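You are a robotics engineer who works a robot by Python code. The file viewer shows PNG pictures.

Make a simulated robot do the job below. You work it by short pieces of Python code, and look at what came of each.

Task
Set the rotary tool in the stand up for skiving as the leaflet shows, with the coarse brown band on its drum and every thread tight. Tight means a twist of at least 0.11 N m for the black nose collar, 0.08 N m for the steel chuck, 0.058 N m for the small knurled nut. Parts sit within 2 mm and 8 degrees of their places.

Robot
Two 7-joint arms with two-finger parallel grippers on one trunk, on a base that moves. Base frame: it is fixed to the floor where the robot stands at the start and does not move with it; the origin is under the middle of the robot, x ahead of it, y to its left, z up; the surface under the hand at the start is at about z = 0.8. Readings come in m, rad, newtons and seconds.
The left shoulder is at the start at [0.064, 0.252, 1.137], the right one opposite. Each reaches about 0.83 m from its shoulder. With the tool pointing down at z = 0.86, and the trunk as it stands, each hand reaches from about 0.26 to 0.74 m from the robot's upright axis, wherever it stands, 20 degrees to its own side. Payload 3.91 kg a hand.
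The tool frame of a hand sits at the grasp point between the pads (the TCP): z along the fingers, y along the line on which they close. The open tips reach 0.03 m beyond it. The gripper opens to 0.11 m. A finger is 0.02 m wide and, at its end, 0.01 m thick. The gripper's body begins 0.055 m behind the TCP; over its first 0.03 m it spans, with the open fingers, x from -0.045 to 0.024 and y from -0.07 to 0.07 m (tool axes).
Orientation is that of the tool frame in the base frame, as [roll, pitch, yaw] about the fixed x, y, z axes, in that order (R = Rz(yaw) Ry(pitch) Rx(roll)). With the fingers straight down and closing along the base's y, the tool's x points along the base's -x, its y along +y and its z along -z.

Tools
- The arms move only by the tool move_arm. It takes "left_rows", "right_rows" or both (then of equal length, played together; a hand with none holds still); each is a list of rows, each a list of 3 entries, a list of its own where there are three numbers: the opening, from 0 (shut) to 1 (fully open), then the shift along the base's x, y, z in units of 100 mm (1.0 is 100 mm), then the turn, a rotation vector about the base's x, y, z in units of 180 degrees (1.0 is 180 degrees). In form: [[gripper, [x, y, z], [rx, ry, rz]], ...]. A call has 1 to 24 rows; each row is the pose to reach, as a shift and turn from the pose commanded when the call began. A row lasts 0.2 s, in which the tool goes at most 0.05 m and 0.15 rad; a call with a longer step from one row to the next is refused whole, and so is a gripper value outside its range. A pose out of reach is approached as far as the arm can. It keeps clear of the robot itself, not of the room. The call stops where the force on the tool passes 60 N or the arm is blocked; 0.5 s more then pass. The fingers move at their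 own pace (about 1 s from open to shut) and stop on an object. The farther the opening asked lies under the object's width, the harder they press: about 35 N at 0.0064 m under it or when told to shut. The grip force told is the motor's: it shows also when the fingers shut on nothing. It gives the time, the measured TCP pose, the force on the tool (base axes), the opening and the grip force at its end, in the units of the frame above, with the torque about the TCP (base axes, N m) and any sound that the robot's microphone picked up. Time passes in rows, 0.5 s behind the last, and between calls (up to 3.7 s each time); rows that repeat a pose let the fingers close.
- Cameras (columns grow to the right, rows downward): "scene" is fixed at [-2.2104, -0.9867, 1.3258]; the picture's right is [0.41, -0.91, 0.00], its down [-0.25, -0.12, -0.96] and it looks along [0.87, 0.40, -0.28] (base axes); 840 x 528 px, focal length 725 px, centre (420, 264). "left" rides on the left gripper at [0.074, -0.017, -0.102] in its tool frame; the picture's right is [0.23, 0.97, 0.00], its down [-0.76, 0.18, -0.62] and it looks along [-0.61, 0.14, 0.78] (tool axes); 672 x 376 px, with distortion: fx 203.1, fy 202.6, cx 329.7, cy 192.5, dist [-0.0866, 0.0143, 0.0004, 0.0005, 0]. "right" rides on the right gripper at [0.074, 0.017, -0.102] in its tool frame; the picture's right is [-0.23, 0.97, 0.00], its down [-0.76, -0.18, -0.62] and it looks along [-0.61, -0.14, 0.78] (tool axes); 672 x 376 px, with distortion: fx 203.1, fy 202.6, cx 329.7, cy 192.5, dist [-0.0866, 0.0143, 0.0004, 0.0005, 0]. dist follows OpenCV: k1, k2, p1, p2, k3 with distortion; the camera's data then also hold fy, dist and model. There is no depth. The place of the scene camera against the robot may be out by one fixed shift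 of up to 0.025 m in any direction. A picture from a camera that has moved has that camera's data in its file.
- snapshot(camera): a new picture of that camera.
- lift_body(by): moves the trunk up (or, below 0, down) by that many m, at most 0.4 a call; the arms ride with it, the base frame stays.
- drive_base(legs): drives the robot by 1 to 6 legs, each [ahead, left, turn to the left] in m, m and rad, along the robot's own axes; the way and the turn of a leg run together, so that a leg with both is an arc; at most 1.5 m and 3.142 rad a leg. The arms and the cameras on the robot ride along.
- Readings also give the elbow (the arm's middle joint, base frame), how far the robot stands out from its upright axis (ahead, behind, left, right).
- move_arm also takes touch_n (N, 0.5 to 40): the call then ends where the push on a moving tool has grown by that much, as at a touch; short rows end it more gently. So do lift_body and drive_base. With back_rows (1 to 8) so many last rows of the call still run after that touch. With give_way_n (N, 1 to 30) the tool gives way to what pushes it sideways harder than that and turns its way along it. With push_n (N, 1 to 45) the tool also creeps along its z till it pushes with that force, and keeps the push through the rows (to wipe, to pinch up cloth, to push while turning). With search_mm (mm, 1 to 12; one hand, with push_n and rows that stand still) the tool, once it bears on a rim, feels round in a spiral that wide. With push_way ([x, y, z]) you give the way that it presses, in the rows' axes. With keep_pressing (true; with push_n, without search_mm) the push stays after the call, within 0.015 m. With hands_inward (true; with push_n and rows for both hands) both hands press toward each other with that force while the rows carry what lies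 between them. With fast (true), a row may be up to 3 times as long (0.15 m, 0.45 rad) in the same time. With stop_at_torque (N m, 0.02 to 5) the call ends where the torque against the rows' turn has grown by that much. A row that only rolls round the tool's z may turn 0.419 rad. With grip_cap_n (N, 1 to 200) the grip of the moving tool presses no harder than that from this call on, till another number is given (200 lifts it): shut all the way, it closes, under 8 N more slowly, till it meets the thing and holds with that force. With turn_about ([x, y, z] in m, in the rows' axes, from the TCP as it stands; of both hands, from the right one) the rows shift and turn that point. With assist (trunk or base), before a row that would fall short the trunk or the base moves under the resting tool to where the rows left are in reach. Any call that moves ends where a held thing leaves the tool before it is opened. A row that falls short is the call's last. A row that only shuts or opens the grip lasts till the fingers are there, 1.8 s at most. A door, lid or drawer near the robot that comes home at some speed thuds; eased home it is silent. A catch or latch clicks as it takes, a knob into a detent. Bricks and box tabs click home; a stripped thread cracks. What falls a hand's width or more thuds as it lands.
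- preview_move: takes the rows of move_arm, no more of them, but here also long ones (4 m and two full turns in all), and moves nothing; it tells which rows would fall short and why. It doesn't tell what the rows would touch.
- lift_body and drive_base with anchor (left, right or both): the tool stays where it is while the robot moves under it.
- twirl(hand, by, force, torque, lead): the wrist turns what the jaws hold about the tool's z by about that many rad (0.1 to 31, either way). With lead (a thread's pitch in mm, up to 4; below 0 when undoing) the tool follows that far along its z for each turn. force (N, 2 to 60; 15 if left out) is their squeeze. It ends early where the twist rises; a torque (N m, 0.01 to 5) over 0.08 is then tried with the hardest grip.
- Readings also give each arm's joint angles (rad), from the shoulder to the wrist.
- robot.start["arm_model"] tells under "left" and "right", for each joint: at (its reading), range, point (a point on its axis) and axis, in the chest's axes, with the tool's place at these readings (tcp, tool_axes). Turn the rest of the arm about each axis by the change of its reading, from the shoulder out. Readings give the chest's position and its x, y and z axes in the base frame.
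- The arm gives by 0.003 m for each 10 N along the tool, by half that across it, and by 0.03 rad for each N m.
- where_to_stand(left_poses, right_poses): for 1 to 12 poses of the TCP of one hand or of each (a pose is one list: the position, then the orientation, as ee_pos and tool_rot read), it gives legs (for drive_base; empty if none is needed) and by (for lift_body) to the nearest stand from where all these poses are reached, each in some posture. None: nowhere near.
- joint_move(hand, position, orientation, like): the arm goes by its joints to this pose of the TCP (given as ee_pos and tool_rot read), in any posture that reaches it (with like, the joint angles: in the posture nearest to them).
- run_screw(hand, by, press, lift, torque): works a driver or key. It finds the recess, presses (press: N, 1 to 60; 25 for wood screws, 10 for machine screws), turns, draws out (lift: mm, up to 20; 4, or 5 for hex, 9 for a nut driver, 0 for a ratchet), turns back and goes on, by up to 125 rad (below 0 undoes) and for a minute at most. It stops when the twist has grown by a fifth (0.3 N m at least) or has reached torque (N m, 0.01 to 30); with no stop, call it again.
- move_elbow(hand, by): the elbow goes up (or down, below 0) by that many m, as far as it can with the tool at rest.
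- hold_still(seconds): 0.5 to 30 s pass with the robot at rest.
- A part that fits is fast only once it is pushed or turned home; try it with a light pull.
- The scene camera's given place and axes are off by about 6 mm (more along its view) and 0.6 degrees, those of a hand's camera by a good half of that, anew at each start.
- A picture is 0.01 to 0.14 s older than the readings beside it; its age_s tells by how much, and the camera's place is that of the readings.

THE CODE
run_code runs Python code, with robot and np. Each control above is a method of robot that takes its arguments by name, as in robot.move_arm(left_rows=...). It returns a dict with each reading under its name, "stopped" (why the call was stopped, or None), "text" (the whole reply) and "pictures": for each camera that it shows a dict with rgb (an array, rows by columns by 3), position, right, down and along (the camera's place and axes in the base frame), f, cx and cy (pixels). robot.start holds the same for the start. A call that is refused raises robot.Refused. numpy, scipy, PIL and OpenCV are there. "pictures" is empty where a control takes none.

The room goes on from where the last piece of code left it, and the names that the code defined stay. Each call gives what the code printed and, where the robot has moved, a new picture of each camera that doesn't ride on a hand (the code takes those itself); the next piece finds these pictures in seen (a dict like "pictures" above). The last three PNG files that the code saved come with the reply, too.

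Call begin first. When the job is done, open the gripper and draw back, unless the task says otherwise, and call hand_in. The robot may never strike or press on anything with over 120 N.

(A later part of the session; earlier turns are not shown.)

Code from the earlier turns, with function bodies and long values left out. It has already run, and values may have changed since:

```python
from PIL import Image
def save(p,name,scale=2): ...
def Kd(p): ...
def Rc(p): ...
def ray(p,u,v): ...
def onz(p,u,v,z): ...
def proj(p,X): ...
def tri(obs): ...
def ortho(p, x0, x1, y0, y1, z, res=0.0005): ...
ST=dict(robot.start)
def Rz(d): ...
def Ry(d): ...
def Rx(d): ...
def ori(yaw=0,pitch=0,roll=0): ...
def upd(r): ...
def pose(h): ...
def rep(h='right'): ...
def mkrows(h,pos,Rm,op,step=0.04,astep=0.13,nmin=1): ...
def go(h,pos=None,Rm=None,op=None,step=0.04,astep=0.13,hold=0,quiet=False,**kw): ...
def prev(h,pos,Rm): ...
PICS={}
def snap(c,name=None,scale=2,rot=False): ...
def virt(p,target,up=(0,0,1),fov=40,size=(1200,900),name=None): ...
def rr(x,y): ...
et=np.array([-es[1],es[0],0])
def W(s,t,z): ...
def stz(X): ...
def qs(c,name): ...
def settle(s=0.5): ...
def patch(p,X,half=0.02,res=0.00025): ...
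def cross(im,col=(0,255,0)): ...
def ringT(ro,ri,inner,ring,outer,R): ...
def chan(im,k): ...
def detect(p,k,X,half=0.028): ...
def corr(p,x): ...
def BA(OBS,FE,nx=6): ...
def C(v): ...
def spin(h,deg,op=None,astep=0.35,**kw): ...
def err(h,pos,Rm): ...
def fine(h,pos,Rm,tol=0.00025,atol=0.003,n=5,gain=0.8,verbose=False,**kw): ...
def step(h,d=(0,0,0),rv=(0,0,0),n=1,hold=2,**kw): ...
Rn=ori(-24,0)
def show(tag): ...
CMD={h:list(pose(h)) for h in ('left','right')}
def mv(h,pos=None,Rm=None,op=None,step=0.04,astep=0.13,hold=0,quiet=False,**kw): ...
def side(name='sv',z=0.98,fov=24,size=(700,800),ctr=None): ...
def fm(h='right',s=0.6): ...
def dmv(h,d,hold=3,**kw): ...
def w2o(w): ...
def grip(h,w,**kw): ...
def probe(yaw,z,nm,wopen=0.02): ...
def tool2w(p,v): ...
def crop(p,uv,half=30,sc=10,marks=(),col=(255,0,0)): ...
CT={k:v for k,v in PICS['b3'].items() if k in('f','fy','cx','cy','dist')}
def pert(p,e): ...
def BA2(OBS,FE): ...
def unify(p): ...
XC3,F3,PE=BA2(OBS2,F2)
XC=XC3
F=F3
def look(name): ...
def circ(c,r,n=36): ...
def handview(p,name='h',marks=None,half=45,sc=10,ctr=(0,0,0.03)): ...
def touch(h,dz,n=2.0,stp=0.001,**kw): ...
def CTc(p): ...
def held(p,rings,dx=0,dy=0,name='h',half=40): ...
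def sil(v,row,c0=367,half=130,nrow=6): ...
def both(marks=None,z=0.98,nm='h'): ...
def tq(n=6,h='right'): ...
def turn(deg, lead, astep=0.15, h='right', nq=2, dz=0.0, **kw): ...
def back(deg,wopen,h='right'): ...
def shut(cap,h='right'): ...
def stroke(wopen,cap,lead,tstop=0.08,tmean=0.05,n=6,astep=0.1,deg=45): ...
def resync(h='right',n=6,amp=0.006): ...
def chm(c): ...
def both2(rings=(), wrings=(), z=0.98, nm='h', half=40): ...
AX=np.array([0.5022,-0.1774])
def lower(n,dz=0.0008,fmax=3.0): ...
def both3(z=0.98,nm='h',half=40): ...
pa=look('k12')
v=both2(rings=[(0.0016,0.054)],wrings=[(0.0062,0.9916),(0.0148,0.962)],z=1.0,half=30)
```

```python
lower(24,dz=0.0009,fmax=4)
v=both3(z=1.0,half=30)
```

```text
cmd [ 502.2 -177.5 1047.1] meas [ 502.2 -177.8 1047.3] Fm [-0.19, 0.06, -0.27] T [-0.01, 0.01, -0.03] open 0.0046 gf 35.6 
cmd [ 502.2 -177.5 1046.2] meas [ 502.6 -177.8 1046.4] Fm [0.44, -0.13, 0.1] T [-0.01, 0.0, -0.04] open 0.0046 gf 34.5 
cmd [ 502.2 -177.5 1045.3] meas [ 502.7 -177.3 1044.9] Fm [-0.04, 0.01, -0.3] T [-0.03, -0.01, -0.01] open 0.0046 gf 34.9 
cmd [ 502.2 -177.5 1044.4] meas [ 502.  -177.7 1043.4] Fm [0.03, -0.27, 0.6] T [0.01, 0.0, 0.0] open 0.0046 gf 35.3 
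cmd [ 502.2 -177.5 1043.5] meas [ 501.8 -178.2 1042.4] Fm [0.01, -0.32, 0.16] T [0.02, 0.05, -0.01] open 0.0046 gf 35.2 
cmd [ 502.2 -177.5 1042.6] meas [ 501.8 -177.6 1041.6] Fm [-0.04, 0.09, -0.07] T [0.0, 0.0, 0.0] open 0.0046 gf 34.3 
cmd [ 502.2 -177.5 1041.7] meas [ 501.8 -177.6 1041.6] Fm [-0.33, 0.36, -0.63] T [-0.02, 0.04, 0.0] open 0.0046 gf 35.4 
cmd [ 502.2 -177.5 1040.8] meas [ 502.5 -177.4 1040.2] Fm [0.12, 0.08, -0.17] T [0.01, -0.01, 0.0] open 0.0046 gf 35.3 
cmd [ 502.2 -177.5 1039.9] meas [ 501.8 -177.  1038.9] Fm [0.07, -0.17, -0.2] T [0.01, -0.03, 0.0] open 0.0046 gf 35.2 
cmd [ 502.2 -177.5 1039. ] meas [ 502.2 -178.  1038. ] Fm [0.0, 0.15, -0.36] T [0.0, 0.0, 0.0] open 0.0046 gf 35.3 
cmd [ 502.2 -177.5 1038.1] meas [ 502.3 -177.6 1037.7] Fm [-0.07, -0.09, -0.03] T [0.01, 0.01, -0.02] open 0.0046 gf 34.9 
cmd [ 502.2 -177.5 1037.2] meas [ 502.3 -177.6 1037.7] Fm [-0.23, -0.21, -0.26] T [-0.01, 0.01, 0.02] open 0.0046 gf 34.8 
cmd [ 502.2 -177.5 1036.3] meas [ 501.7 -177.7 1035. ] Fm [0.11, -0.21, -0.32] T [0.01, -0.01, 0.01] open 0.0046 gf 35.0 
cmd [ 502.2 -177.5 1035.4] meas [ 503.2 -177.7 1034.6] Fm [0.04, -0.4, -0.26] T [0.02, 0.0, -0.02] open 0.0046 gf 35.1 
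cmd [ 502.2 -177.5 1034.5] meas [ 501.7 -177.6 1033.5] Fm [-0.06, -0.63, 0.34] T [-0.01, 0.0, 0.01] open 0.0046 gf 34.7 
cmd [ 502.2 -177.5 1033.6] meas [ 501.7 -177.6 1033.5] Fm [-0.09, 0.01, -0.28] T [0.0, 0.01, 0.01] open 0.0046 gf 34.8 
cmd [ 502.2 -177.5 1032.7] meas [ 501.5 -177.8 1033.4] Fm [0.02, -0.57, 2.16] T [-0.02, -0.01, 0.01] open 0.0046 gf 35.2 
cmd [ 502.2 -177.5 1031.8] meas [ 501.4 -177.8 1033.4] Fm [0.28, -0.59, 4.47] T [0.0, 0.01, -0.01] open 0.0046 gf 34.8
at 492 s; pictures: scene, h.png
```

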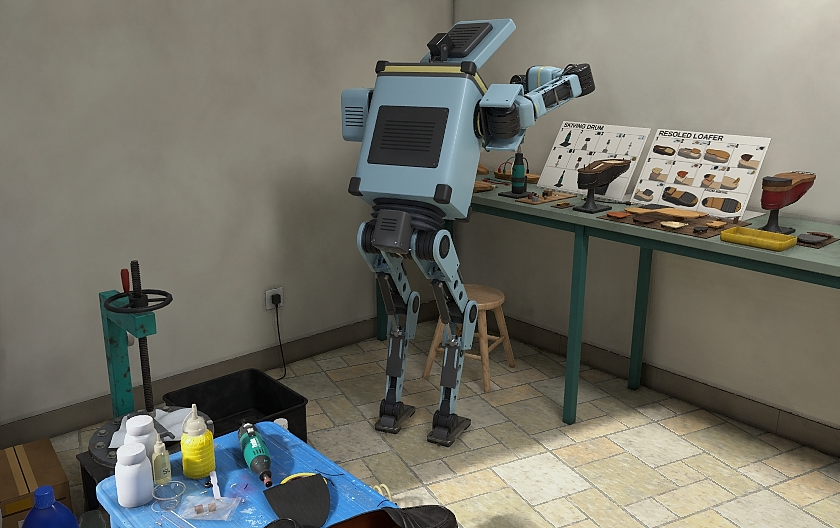

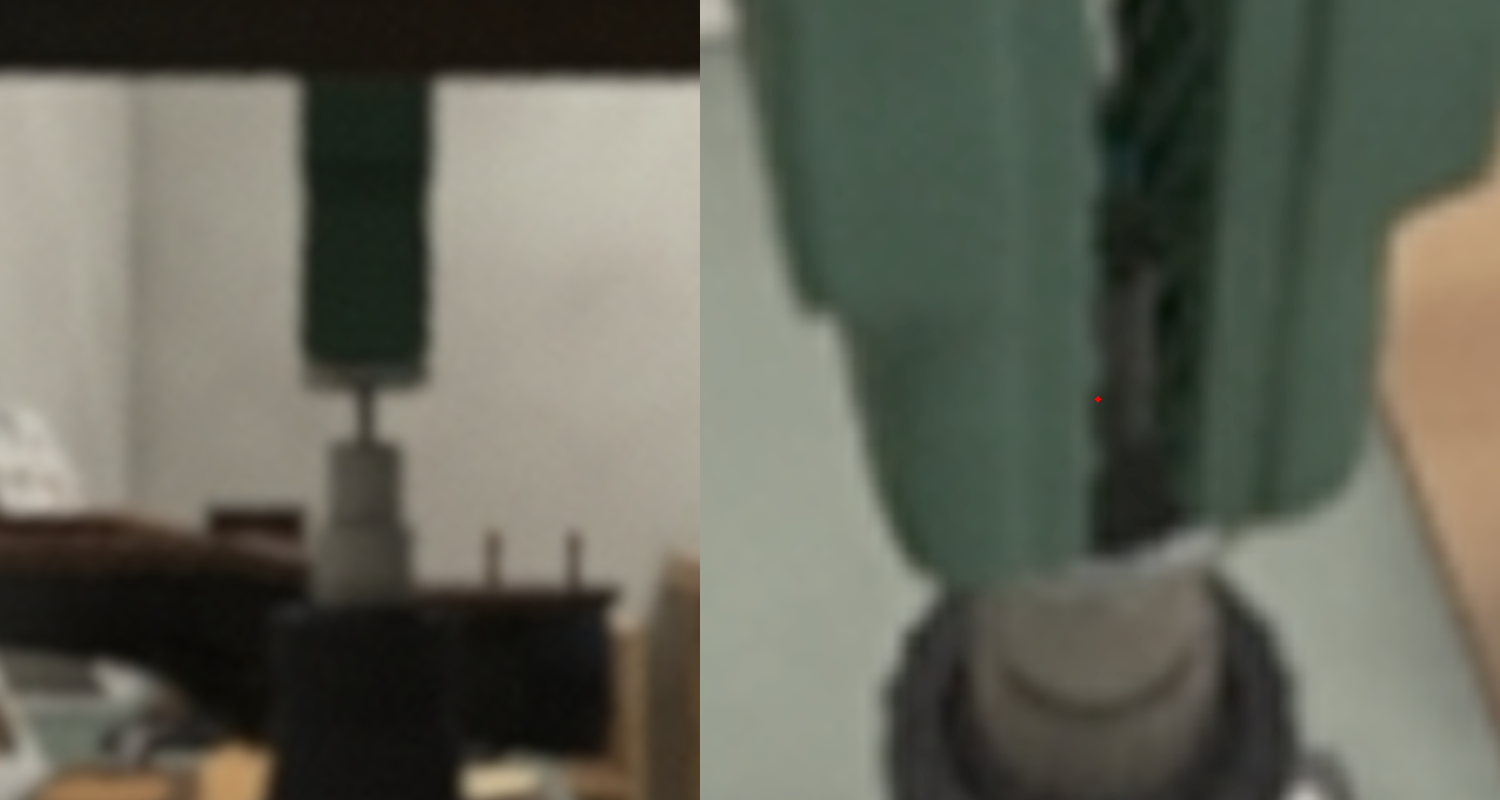

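```python
def snd(r):
    t=[l for l in r['text'].split('\n') if not l.startswith(('left','right','t:','trunk','robot x','stands','chest'))]
    if t: print('   >>',t)
for i in range(9):
    r=dmv('right',(0,0,-0.0008)); snd(r)
    if r['right_mean force'][2]>17: break
v=both3(z=1.0,half=30)
```

```text
cmd [ 502.2 -177.5 1031. ] meas [ 501.4 -177.8 1033.4] Fm [-0.3, -0.8, 6.0] T [0.0, -0.01, 0.01] open 0.0046 gf 34.5 
cmd [ 502.2 -177.5 1030.2] meas [ 501.4 -177.8 1033.4] Fm [-0.14, -0.99, 8.62] T [-0.01, 0.04, -0.04] open 0.0046 gf 35.0 
cmd [ 502.2 -177.5 1029.4] meas [ 501.5 -177.7 1033.4] Fm [-1.4, -2.31, 10.04] T [-0.05, 0.11, -0.01] open 0.0046 gf 35.3 
cmd [ 502.2 -177.5 1028.6] meas [ 501.4 -177.8 1033.4] Fm [-0.65, -1.42, 10.09] T [-0.01, 0.08, -0.01] open 0.0046 gf 35.5 
cmd [ 502.2 -177.5 1027.8] meas [ 501.4 -177.8 1033.4] Fm [0.17, -1.54, 12.15] T [-0.04, 0.08, -0.06] open 0.0046 gf 35.3 
cmd [ 502.2 -177.5 1027. ] meas [ 501.3 -177.8 1033.4] Fm [-0.23, -1.58, 14.22] T [-0.03, 0.09, -0.01] open 0.0046 gf 34.4 
cmd [ 502.2 -177.5 1026.2] meas [ 501.3 -177.8 1033.4] Fm [0.21, -2.16, 16.07] T [-0.04, 0.11, 0.03] open 0.0046 gf 35.1 
cmd [ 502.2 -177.5 1025.4] meas [ 501.3 -177.8 1033.3] Fm [-0.6, -2.24, 18.15] T [-0.07, 0.1, -0.04] open 0.0046 gf 35.2
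at 500 s; pictures: scene, h.png
```

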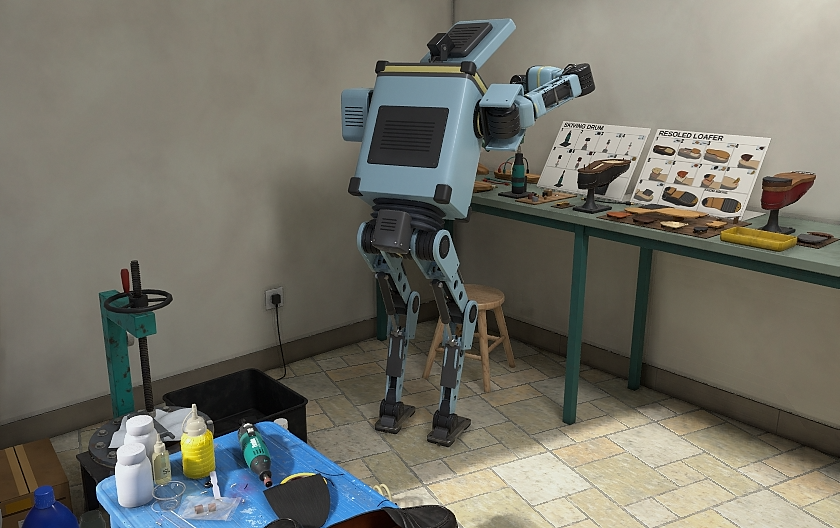

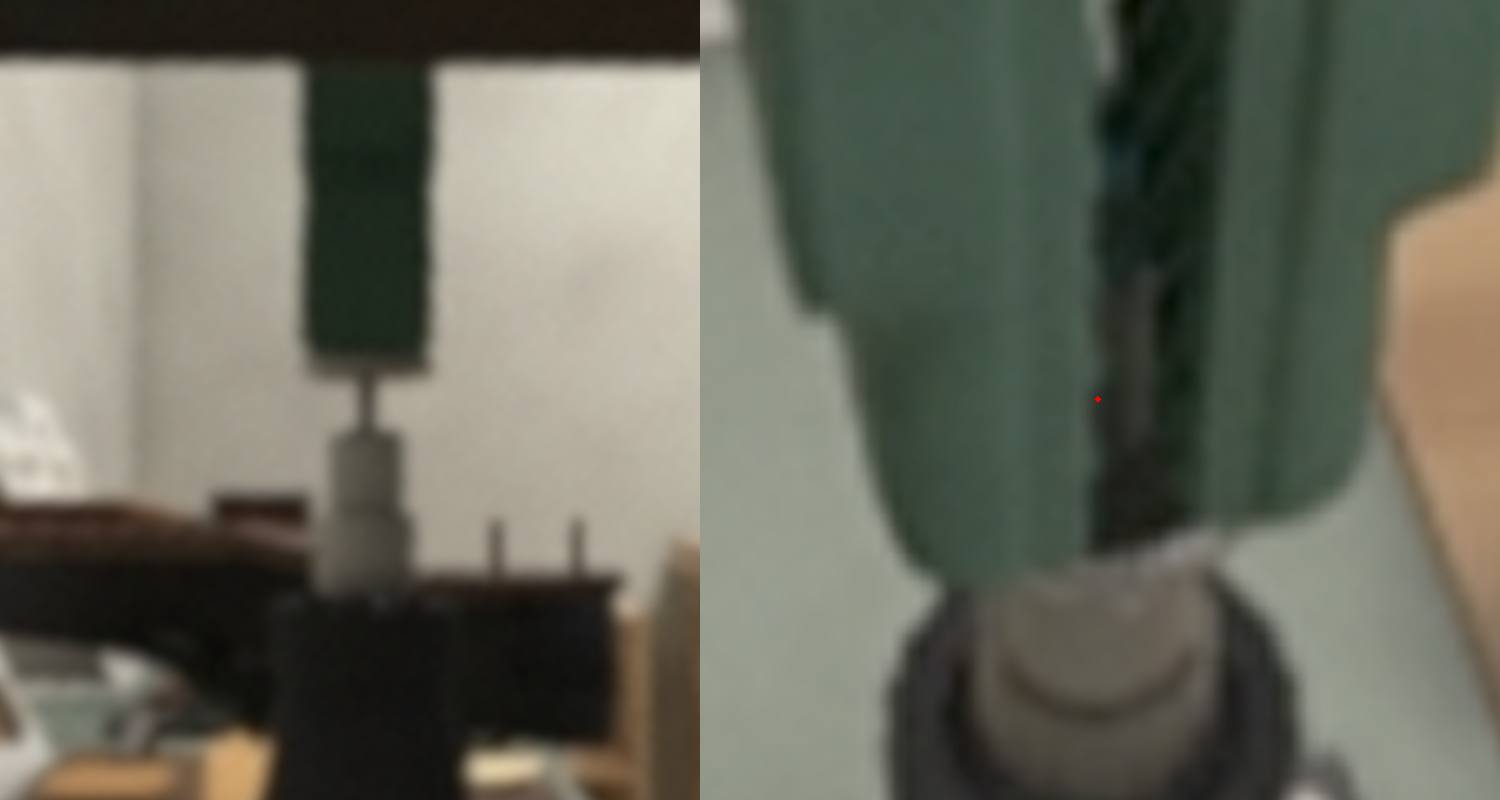

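```python
dmv('right',(0,0,0.008))
for i in range(3):
    r=dmv('right',(0,0,0.0007)); snd(r)
    if r['right_mean force'][2]<-2.5: break
p=PICS['r2']; q=PICS['r3']
Image.fromarray(np.hstack([crop(PICS['b4'],rr(293,180),32,12),crop(PICS['c1'],(671-130,375-215),32,12)])).save('m.png')
```

```text
cmd [ 502.2 -177.5 1033.4] meas [ 501.5 -177.8 1033.4] Fm [-0.18, -0.62, 2.23] T [0.0, -0.01, 0.02] open 0.0046 gf 35.1 
cmd [ 502.2 -177.5 1034.1] meas [ 501.5 -177.8 1033.4] Fm [0.11, -0.23, 0.37] T [0.01, -0.04, 0.0] open 0.0046 gf 35.2 
cmd [ 502.2 -177.5 1034.8] meas [ 501.5 -177.8 1033.4] Fm [0.25, -0.01, -0.7] T [-0.01, 0.0, -0.02] open 0.0046 gf 35.3 
cmd [ 502.2 -177.5 1035.5] meas [ 501.5 -177.8 1033.4] Fm [-0.17, 0.42, -2.86] T [0.01, -0.02, 0.02] open 0.0046 gf 34.8
at 503 s; pictures: scene, m.png
```

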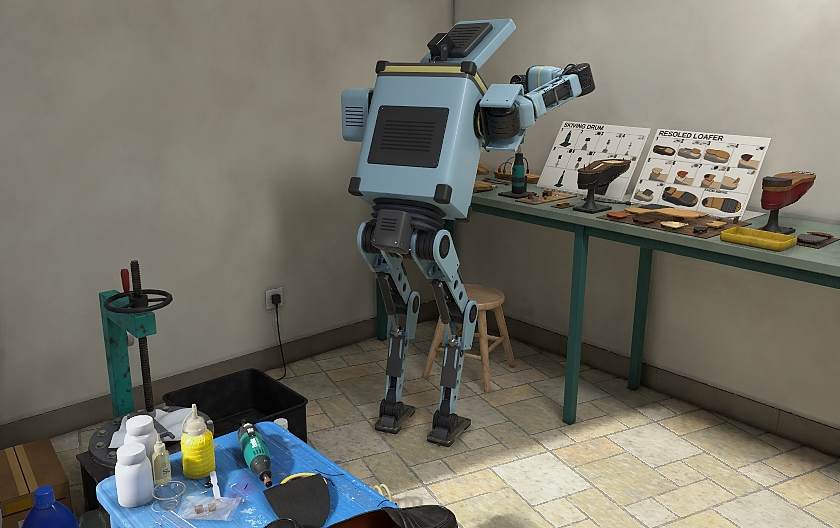

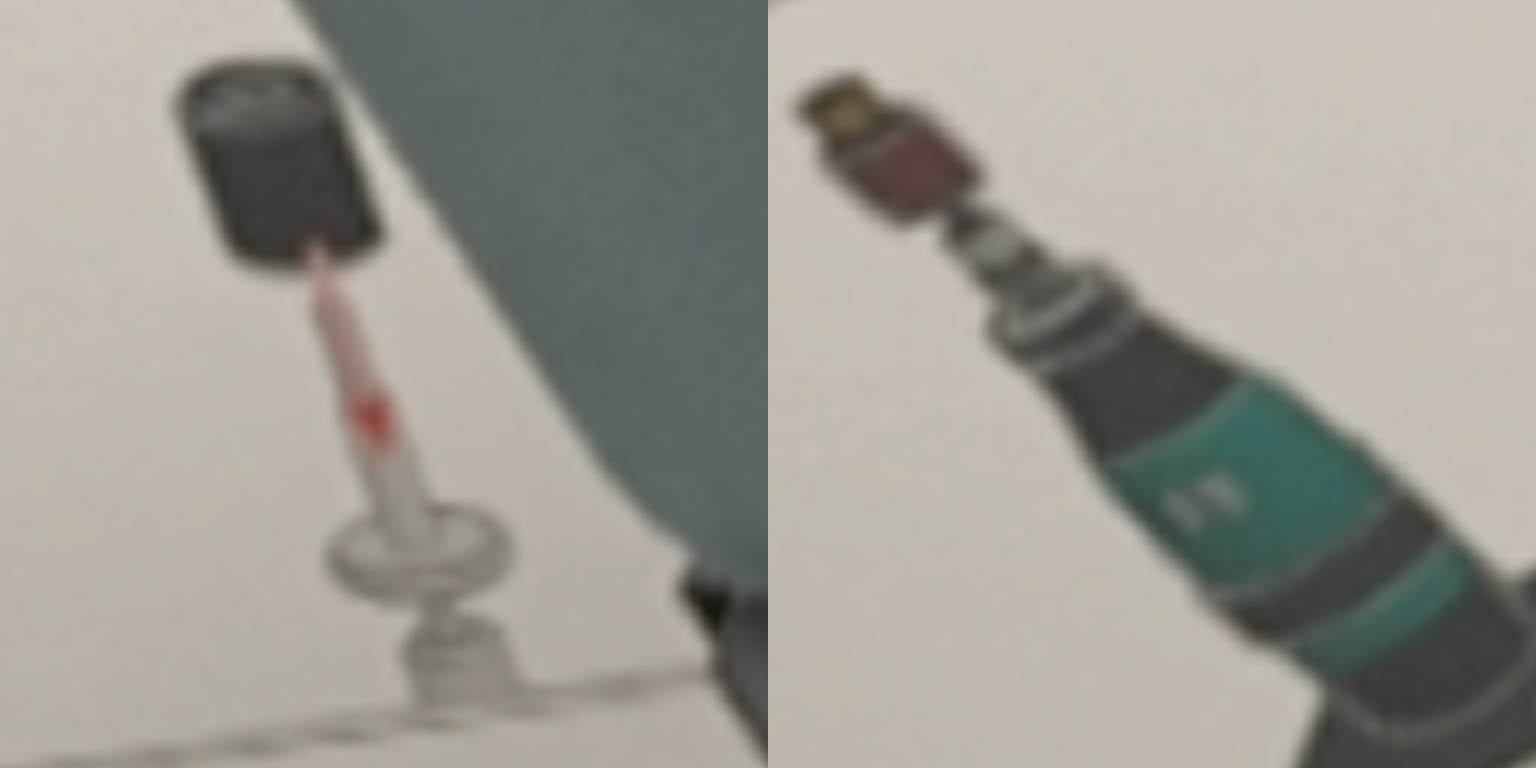

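```python
dmv('right',(0,0,-0.0015))
grip('right',0.028,grip_cap_n=200)
mv('right',[AX[0],AX[1],1.085],Rn,step=0.015,hold=1)
v=both3(z=1.0)
q=corr(CT,XC)
for nm,xy in [('railL',(420,322)),('railR',(965,238)),('railLt',(350,216)),('railRt',(1008,152)),('blueL',(204,0)),('blueR',(1094,0)),('blueL2',(340,203)),('blueR2',(1020,135))]:
    w=ray(q,*rr(*xy)); o=q['position']; print(nm,o+w*(0.024-o[0])/w[0],o+w*(0.030-o[0])/w[0])
pl=PICS['l2']; P,Rm=PICS['b4']['tcp']
pts=[P+Rm@np.array(x) for x in [(0.074,0.017,-0.102),(0.074,0.047,-0.102),(0.074,-0.013,-0.102),(0.104,0.017,-0.102),(0.024,0.07,-0.055),(0.024,-0.07,-0.055),(-0.045,0.07,-0.055),(0,0.055,0.03)]]
Image.fromarray(crop(pl,proj(pl,P+[0,0,0.08]),90,5,marks=proj(pl,pts))).save('m.png')
```

```text
cmd [ 502.2 -177.5 1034. ] meas [ 501.5 -177.8 1033.4] Fm [-0.49, 0.06, -0.52] T [-0.02, 0.0, -0.03] open 0.0046 gf 35.0 
right t 506.1 p [ 0.5016 -0.1768  1.0845] rot [-3.141 -0.002  2.724] F [-1.0, 0.7, 0.8] T [0.07, 0.01, -0.01] open 0.0285 gf 0.0 stop None
railL [ 0.024   0.053  -0.0554] [ 0.03    0.0496 -0.0605]
railR [ 0.024  -0.0524 -0.0565] [ 0.03   -0.0445 -0.0614]
railLt [ 0.024   0.053  -0.0754] [ 0.03    0.0495 -0.0782]
railRt [ 0.024  -0.0509 -0.0745] [ 0.03   -0.0432 -0.0775]
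blueL [ 0.024   0.0531 -0.0977] [ 0.03    0.0496 -0.0982]
blueR [ 0.024  -0.0509 -0.0957] [ 0.03   -0.0432 -0.0964]
blueL2 [ 0.024   0.0531 -0.0773] [ 0.03    0.0496 -0.08  ]
blueR2 [ 0.024  -0.0515 -0.0774] [ 0.03   -0.0437 -0.0801]
at 506 s; pictures: scene, h.png, m.png
```

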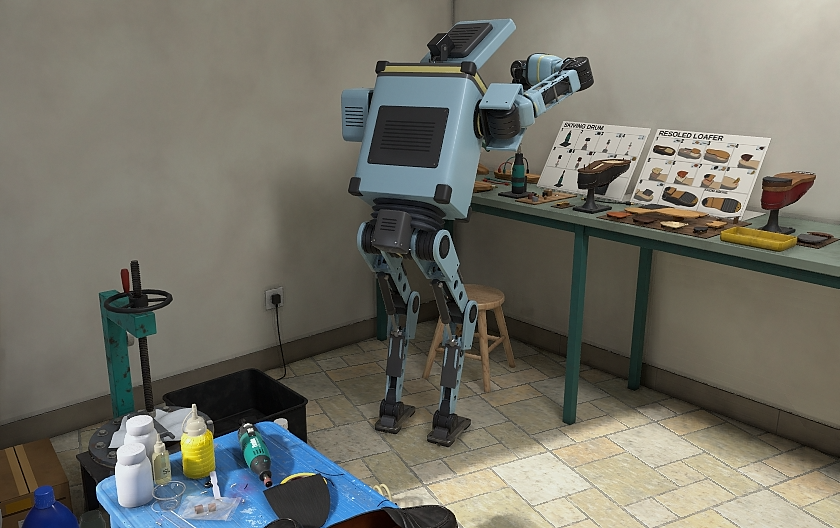

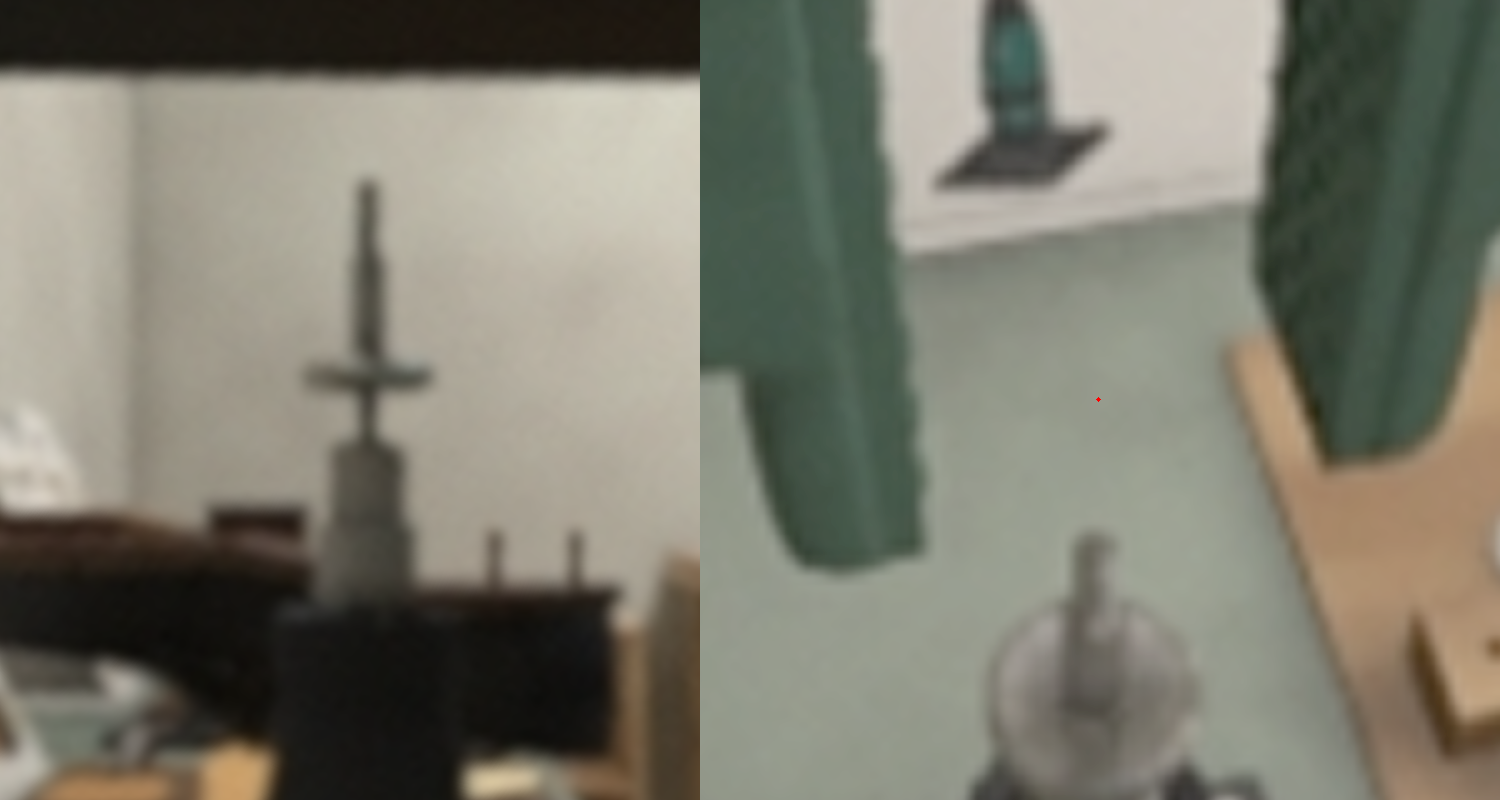

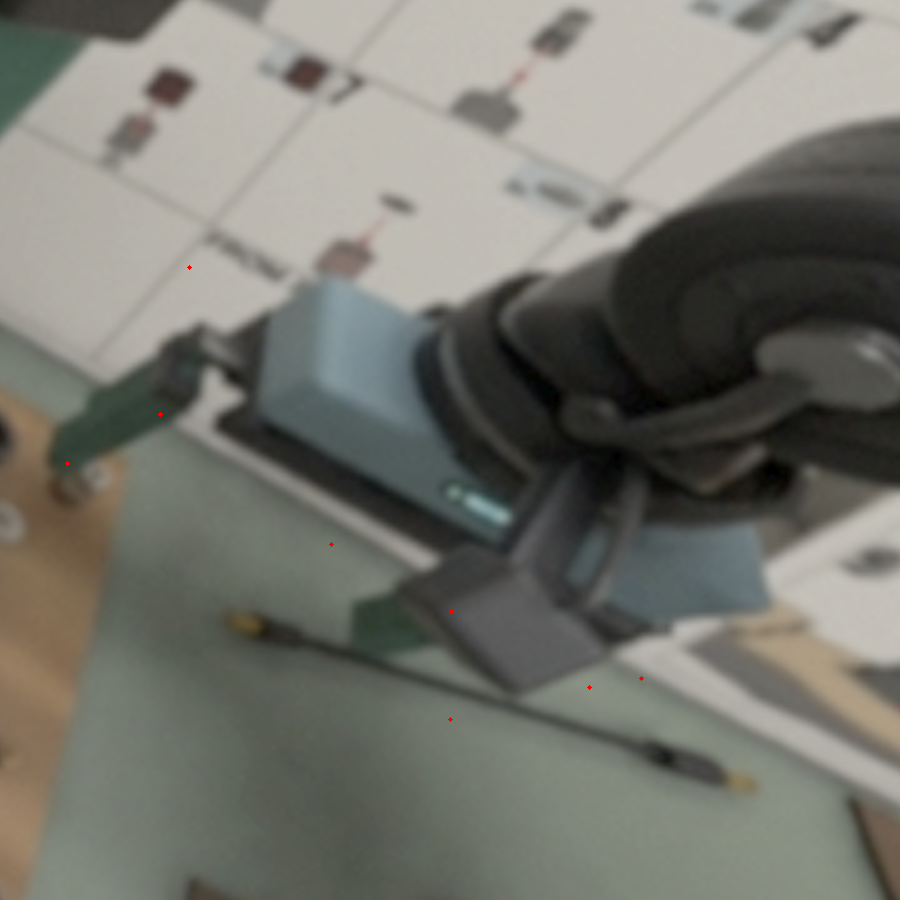

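```python
obs=[]
d0=W(0.5662,-0.0655,0.8215)
for vv in ['b1','b2','b3','b4','c1','c2','c3','c4']:
    p=pert(corr(PICS[vv],XC),PE[vv]); Y,sc=detect(p,'drum',d0,0.014); print(vv,np.round((Y-d0)*1000,1),round(float(sc),2))
    if sc>0.6: obs.append((p,*proj(p,Y)))
dr,e=tri(obs); print(dr,stz(dr),e)
F['drum']=dr
mv('right',[dr[0],dr[1],1.085],Rn,quiet=True)
mv('right',[dr[0],dr[1],0.875],Rn,hold=2,step=0.03)
p=look('k13')
handview(p,marks=np.vstack([circ(dr,0.009),circ(dr,0.0036,12),circ([dr[0],dr[1],0.805],0.009)]));
```

```text
b1 [ 0.1 -0.2  0. ] 0.92
b2 [ 0.2 -0.2  0. ] 0.98
b3 [ 0.6 -0.2  0. ] 0.97
b4 [-0.   0.1  0. ] 0.93
c1 [ 0.9 -1.   0. ] 0.57
c2 [-1.  -0.2  0. ] 0.81
c3 [0.1 0.2 0. ] 0.98
c4 [0.3 0.3 0. ] 0.98
[ 0.4902 -0.2903  0.823 ] [ 0.5659 -0.0658  0.823 ] [array([-0.15, -0.22]), array([-0.07,  0.05]), array([-0.04, -0.01]), array([-0.09, -0.17]), array([ 0.32, -0.36]), array([-0.01,  0.21]), array([ 0.13, -0.01])]
right t 509.4 p [ 0.491  -0.2899  0.8758] rot [-3.139 -0.002  2.724] F [-0.7, 0.5, 0.0] T [0.01, 0.03, -0.01] open 0.0285 gf 0.1 stop None
at 509 s; pictures: scene, h.png
```

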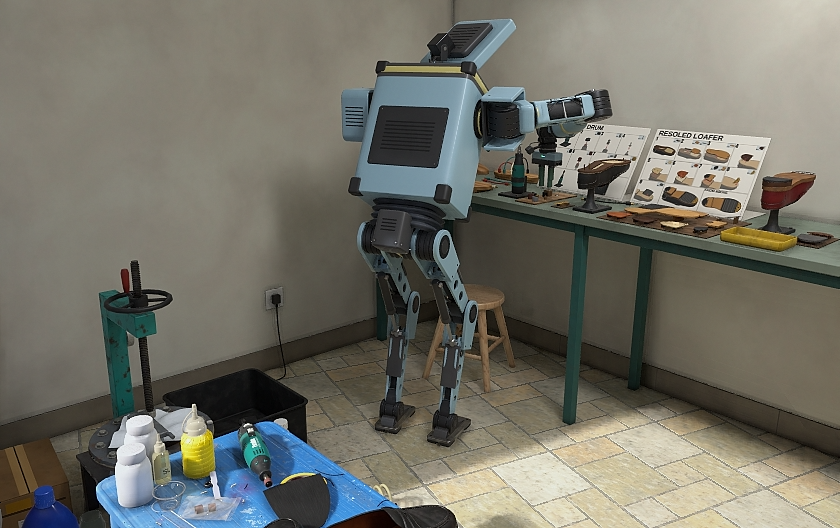

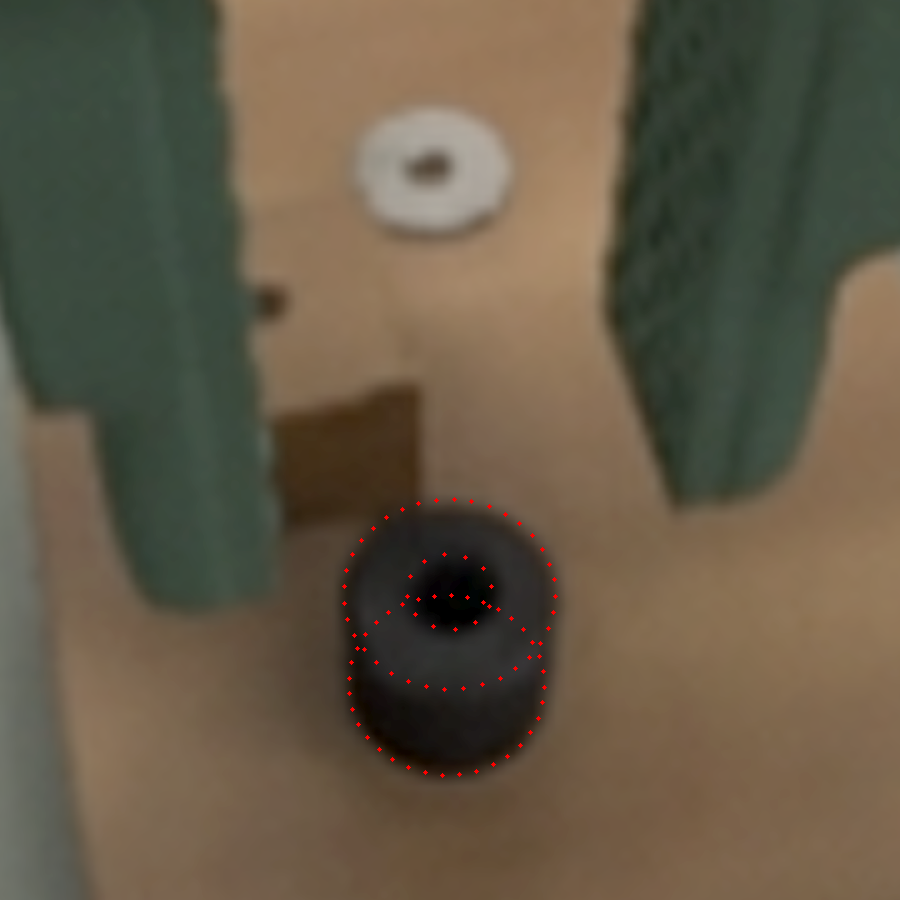

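```python
def pick(xy,z,cap,Rm=None):
    mv('right',[xy[0],xy[1],z],Rn if Rm is None else Rm,step=0.008,hold=2,touch_n=4)
    if ST['stopped']: return None
    pa=look('ka'); shut(cap)
    zg=0.5*(pose('right')[0][2]+CMD['right'][0][2]); pb=look('kb')
    mv('right',CMD['right'][0]+[0,0,0.035],step=0.01,hold=1)
    pc=look('kc'); return zg-0.805,(pa,pb,pc)
zb,ps=pick(dr,0.840,20); print(zb)
rings=[(0.009,zb),(0.009,zb-0.018),(0.0036,zb-0.018)]
Image.fromarray(np.hstack([held(q,rings,name=None,half=28) for q in ps])).save('m.png')
mv('right',[CMD['right'][0][0],CMD['right'][0][1],1.095],Rn,quiet=True)
mv('right',[AX[0],AX[1],1.095],Rn,quiet=True)
mv('right',[AX[0],AX[1],1.032+zb+0.004],Rn,step=0.006,hold=2,touch_n=3)
v=both2(rings=[(0.009,zb)],wrings=[(0.0105,1.003),(0.003,1.003)],z=1.01,half=35)
```

```text
right t 511.5 p [ 0.4901 -0.2894  0.8394] rot [-3.141 -0.002  2.724] F [-0.5, 0.6, -0.4] T [0.01, 0.03, -0.01] open 0.0285 gf 0.1 stop None
shut: open 0.0178 gf 20.2 F [ 0.27 -0.06  0.3 ] j7 -1.813 meas [ 490.3 -289.6  839.1]
right t 514.6 p [ 0.49   -0.2899  0.8755] rot [-3.141 -0.002  2.724] F [-0.3, 0.3, -0.1] T [0.0, 0.02, 0.02] open 0.0178 gf 20.5 stop None
0.03454999999999997
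right t 518.8 p [ 0.5017 -0.1773  1.0693] rot [-3.14   0.002  2.725] F [0.0, -0.2, -0.6] T [0.01, -0.01, 0.01] open 0.0178 gf 20.0 stop None
at 519 s; pictures: scene, m.png, h.png
```

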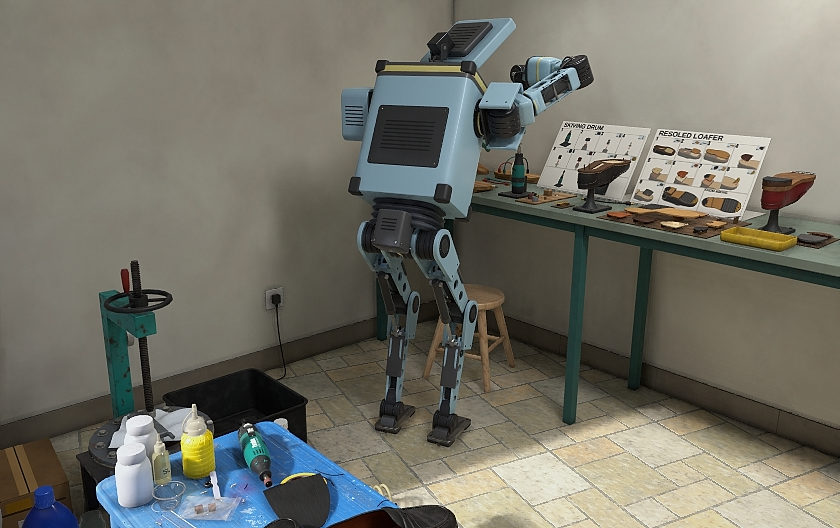

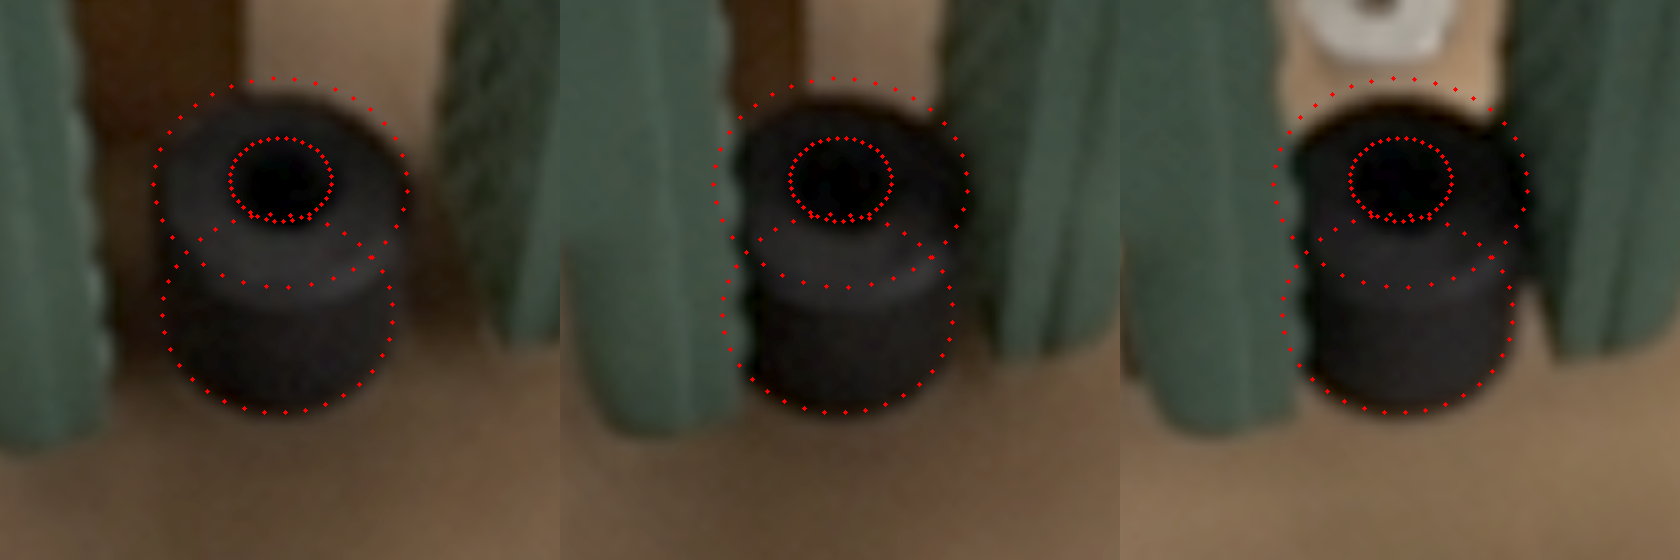

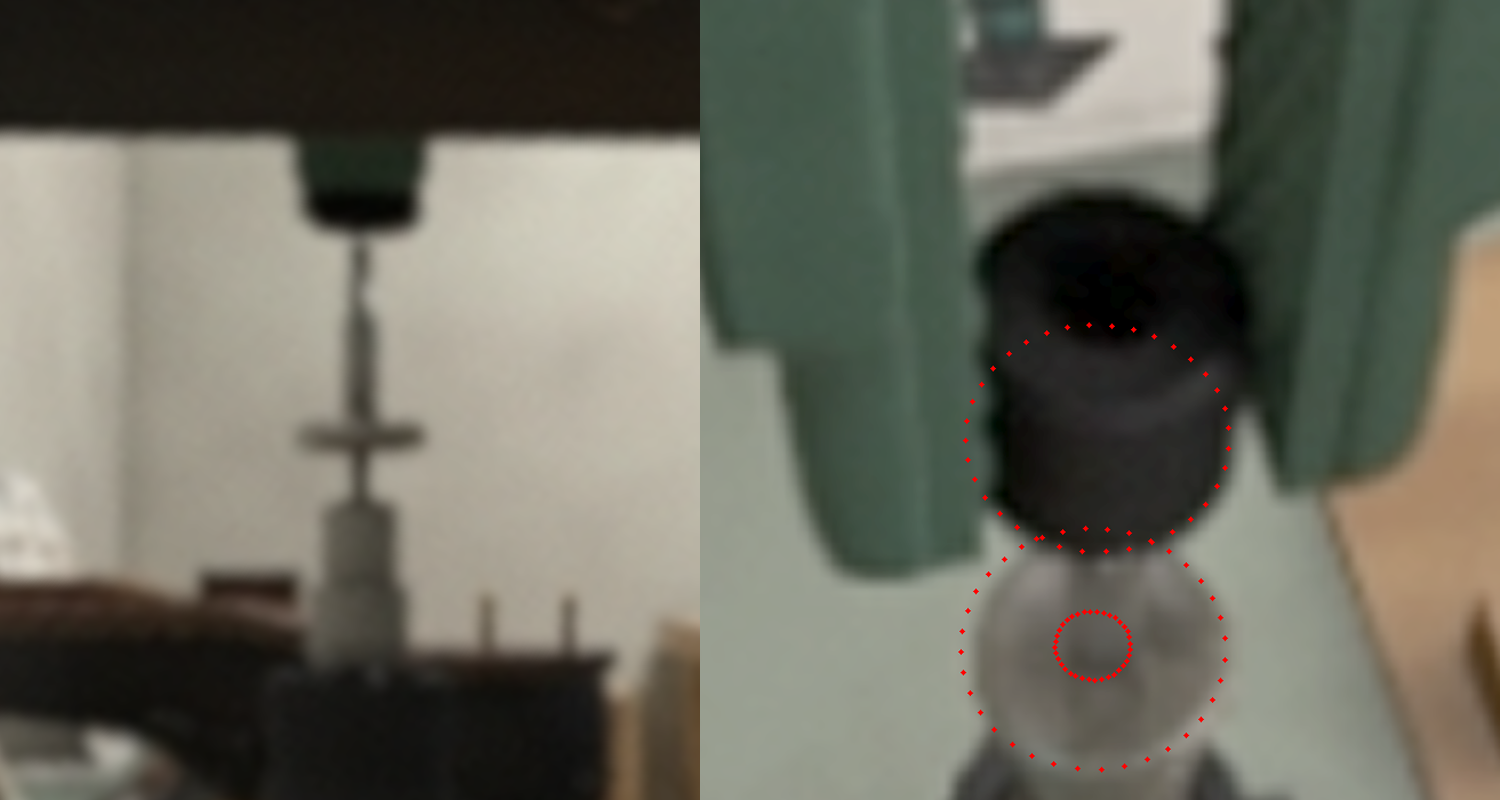

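```python
lower(26,dz=0.0015,fmax=4)
v=both3(z=1.01,half=35)
```

```text
cmd [ 502.2 -177.4 1069. ] meas [ 502.7 -176.8 1068.8] Fm [0.03, 0.23, 0.04] T [0.02, 0.0, 0.01] open 0.0178 gf 20.1 
cmd [ 502.2 -177.4 1067.5] meas [ 502.3 -176.9 1067.6] Fm [0.01, -0.45, -0.29] T [-0.01, -0.03, 0.0] open 0.0178 gf 20.8 
cmd [ 502.2 -177.4 1066. ] meas [ 503.  -177.2 1065.7] Fm [-0.06, 0.18, -0.28] T [0.01, 0.0, -0.02] open 0.0178 gf 20.7 
cmd [ 502.2 -177.4 1064.5] meas [ 503.3 -177.  1063.9] Fm [0.03, -0.25, 0.07] T [0.01, 0.01, -0.01] open 0.0178 gf 19.8 
cmd [ 502.2 -177.4 1063. ] meas [ 502.4 -176.7 1062.7] Fm [-0.09, 0.01, -0.09] T [-0.04, -0.02, 0.0] open 0.0178 gf 20.7 
cmd [ 502.2 -177.4 1061.5] meas [ 501.9 -177.4 1061. ] Fm [0.3, -0.32, -0.06] T [0.01, 0.0, -0.03] open 0.0178 gf 20.0 
cmd [ 502.2 -177.4 1060. ] meas [ 502.7 -176.9 1060. ] Fm [-0.09, -0.19, 0.07] T [-0.01, 0.0, -0.02] open 0.0178 gf 19.8 
cmd [ 502.2 -177.4 1058.5] meas [ 503.  -177.5 1058.7] Fm [0.22, -0.01, -0.14] T [0.0, -0.01, 0.01] open 0.0178 gf 20.3 
cmd [ 502.2 -177.4 1057. ] meas [ 502.4 -176.6 1056.6] Fm [-0.25, -0.11, 0.18] T [0.02, 0.02, -0.02] open 0.0178 gf 19.8 
cmd [ 502.2 -177.4 1055.5] meas [ 501.8 -177.5 1055.9] Fm [-0.42, -0.3, -0.05] T [-0.01, 0.06, 0.02] open 0.0178 gf 20.2 
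cmd [ 502.2 -177.4 1054. ] meas [ 503.6 -176.  1054.4] Fm [0.22, -0.19, 0.62] T [-0.03, -0.03, 0.02] open 0.0178 gf 20.6 
cmd [ 502.2 -177.4 1052.5] meas [ 503.5 -176.1 1054.3] Fm [-0.09, -0.23, 4.16] T [-0.04, 0.01, -0.01] open 0.0178 gf 20.5
at 530 s; pictures: scene, h.png
```

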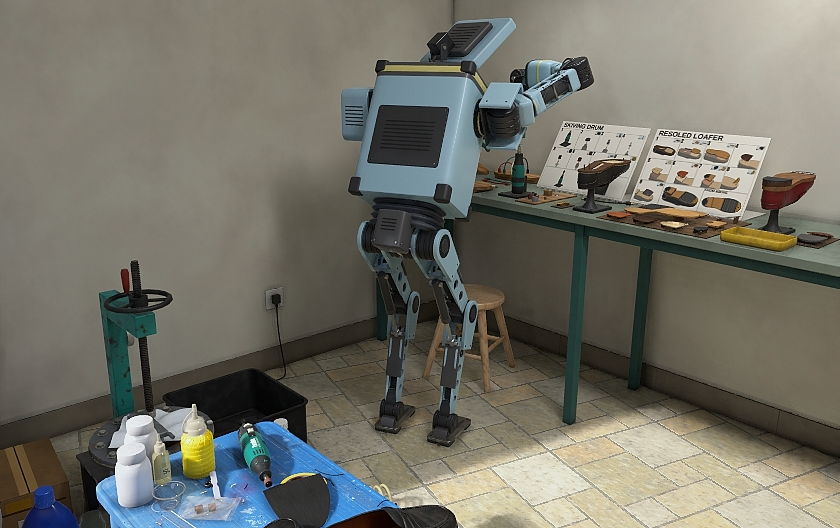

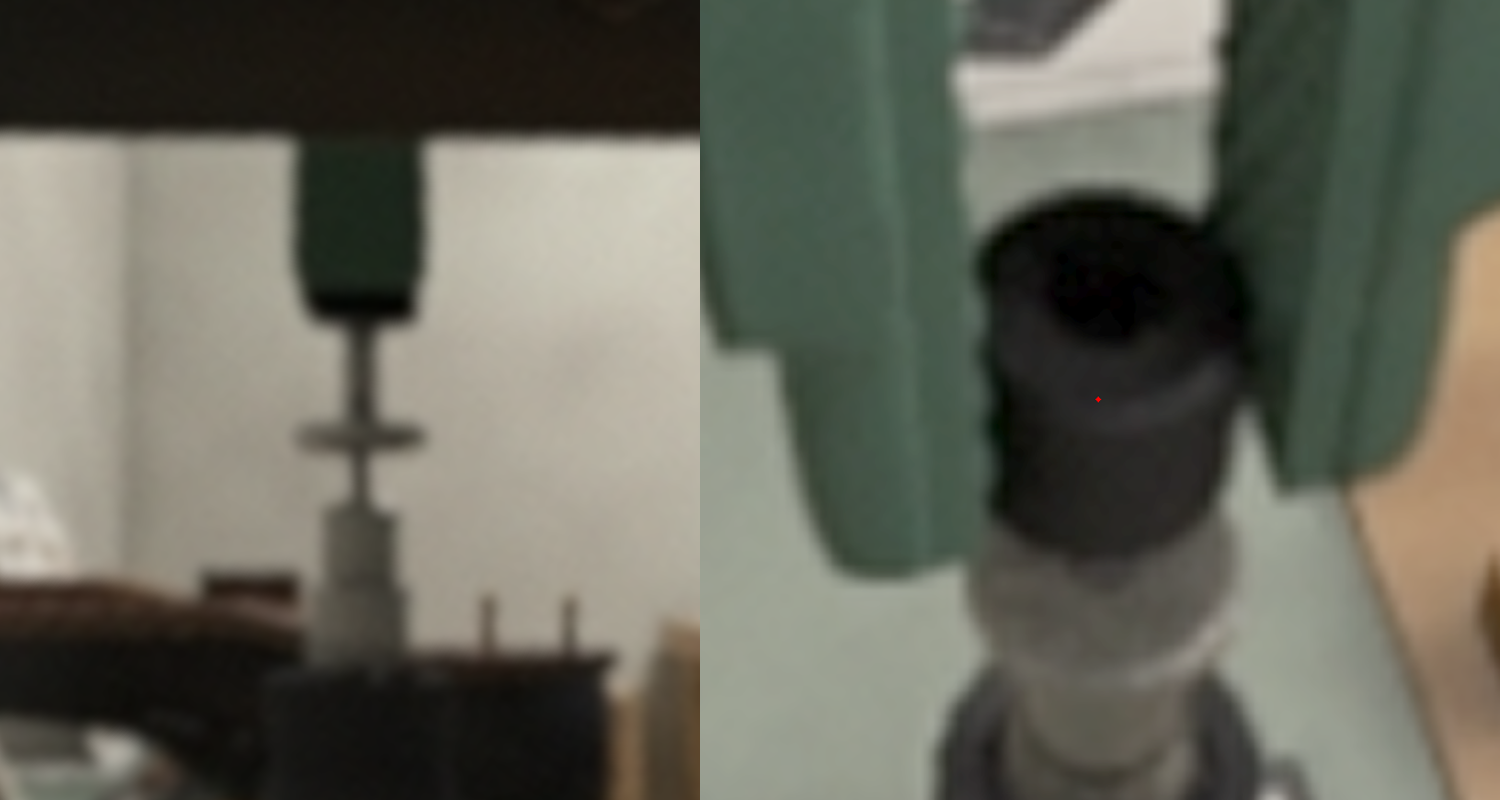

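```python
dmv('right',[0,0,0.002]-0.0005*et)
lower(16,dz=0.0012,fmax=3.5)
v=both3(z=1.01,half=35)
```

```text
cmd [ 502.  -177.9 1054.5] meas [ 503.6 -176.2 1054.3] Fm [0.07, -0.16, 0.51] T [-0.02, -0.04, -0.04] open 0.0178 gf 20.8 
cmd [ 502.  -177.9 1053.3] meas [ 503.5 -176.3 1054.2] Fm [0.34, -0.32, 2.07] T [-0.03, -0.03, 0.02] open 0.0178 gf 20.2 
cmd [ 502.  -177.9 1052.1] meas [ 503.5 -176.4 1054. ] Fm [0.22, -0.96, 4.34] T [-0.05, -0.01, 0.02] open 0.0178 gf 20.7
at 532 s; pictures: scene, h.png
```

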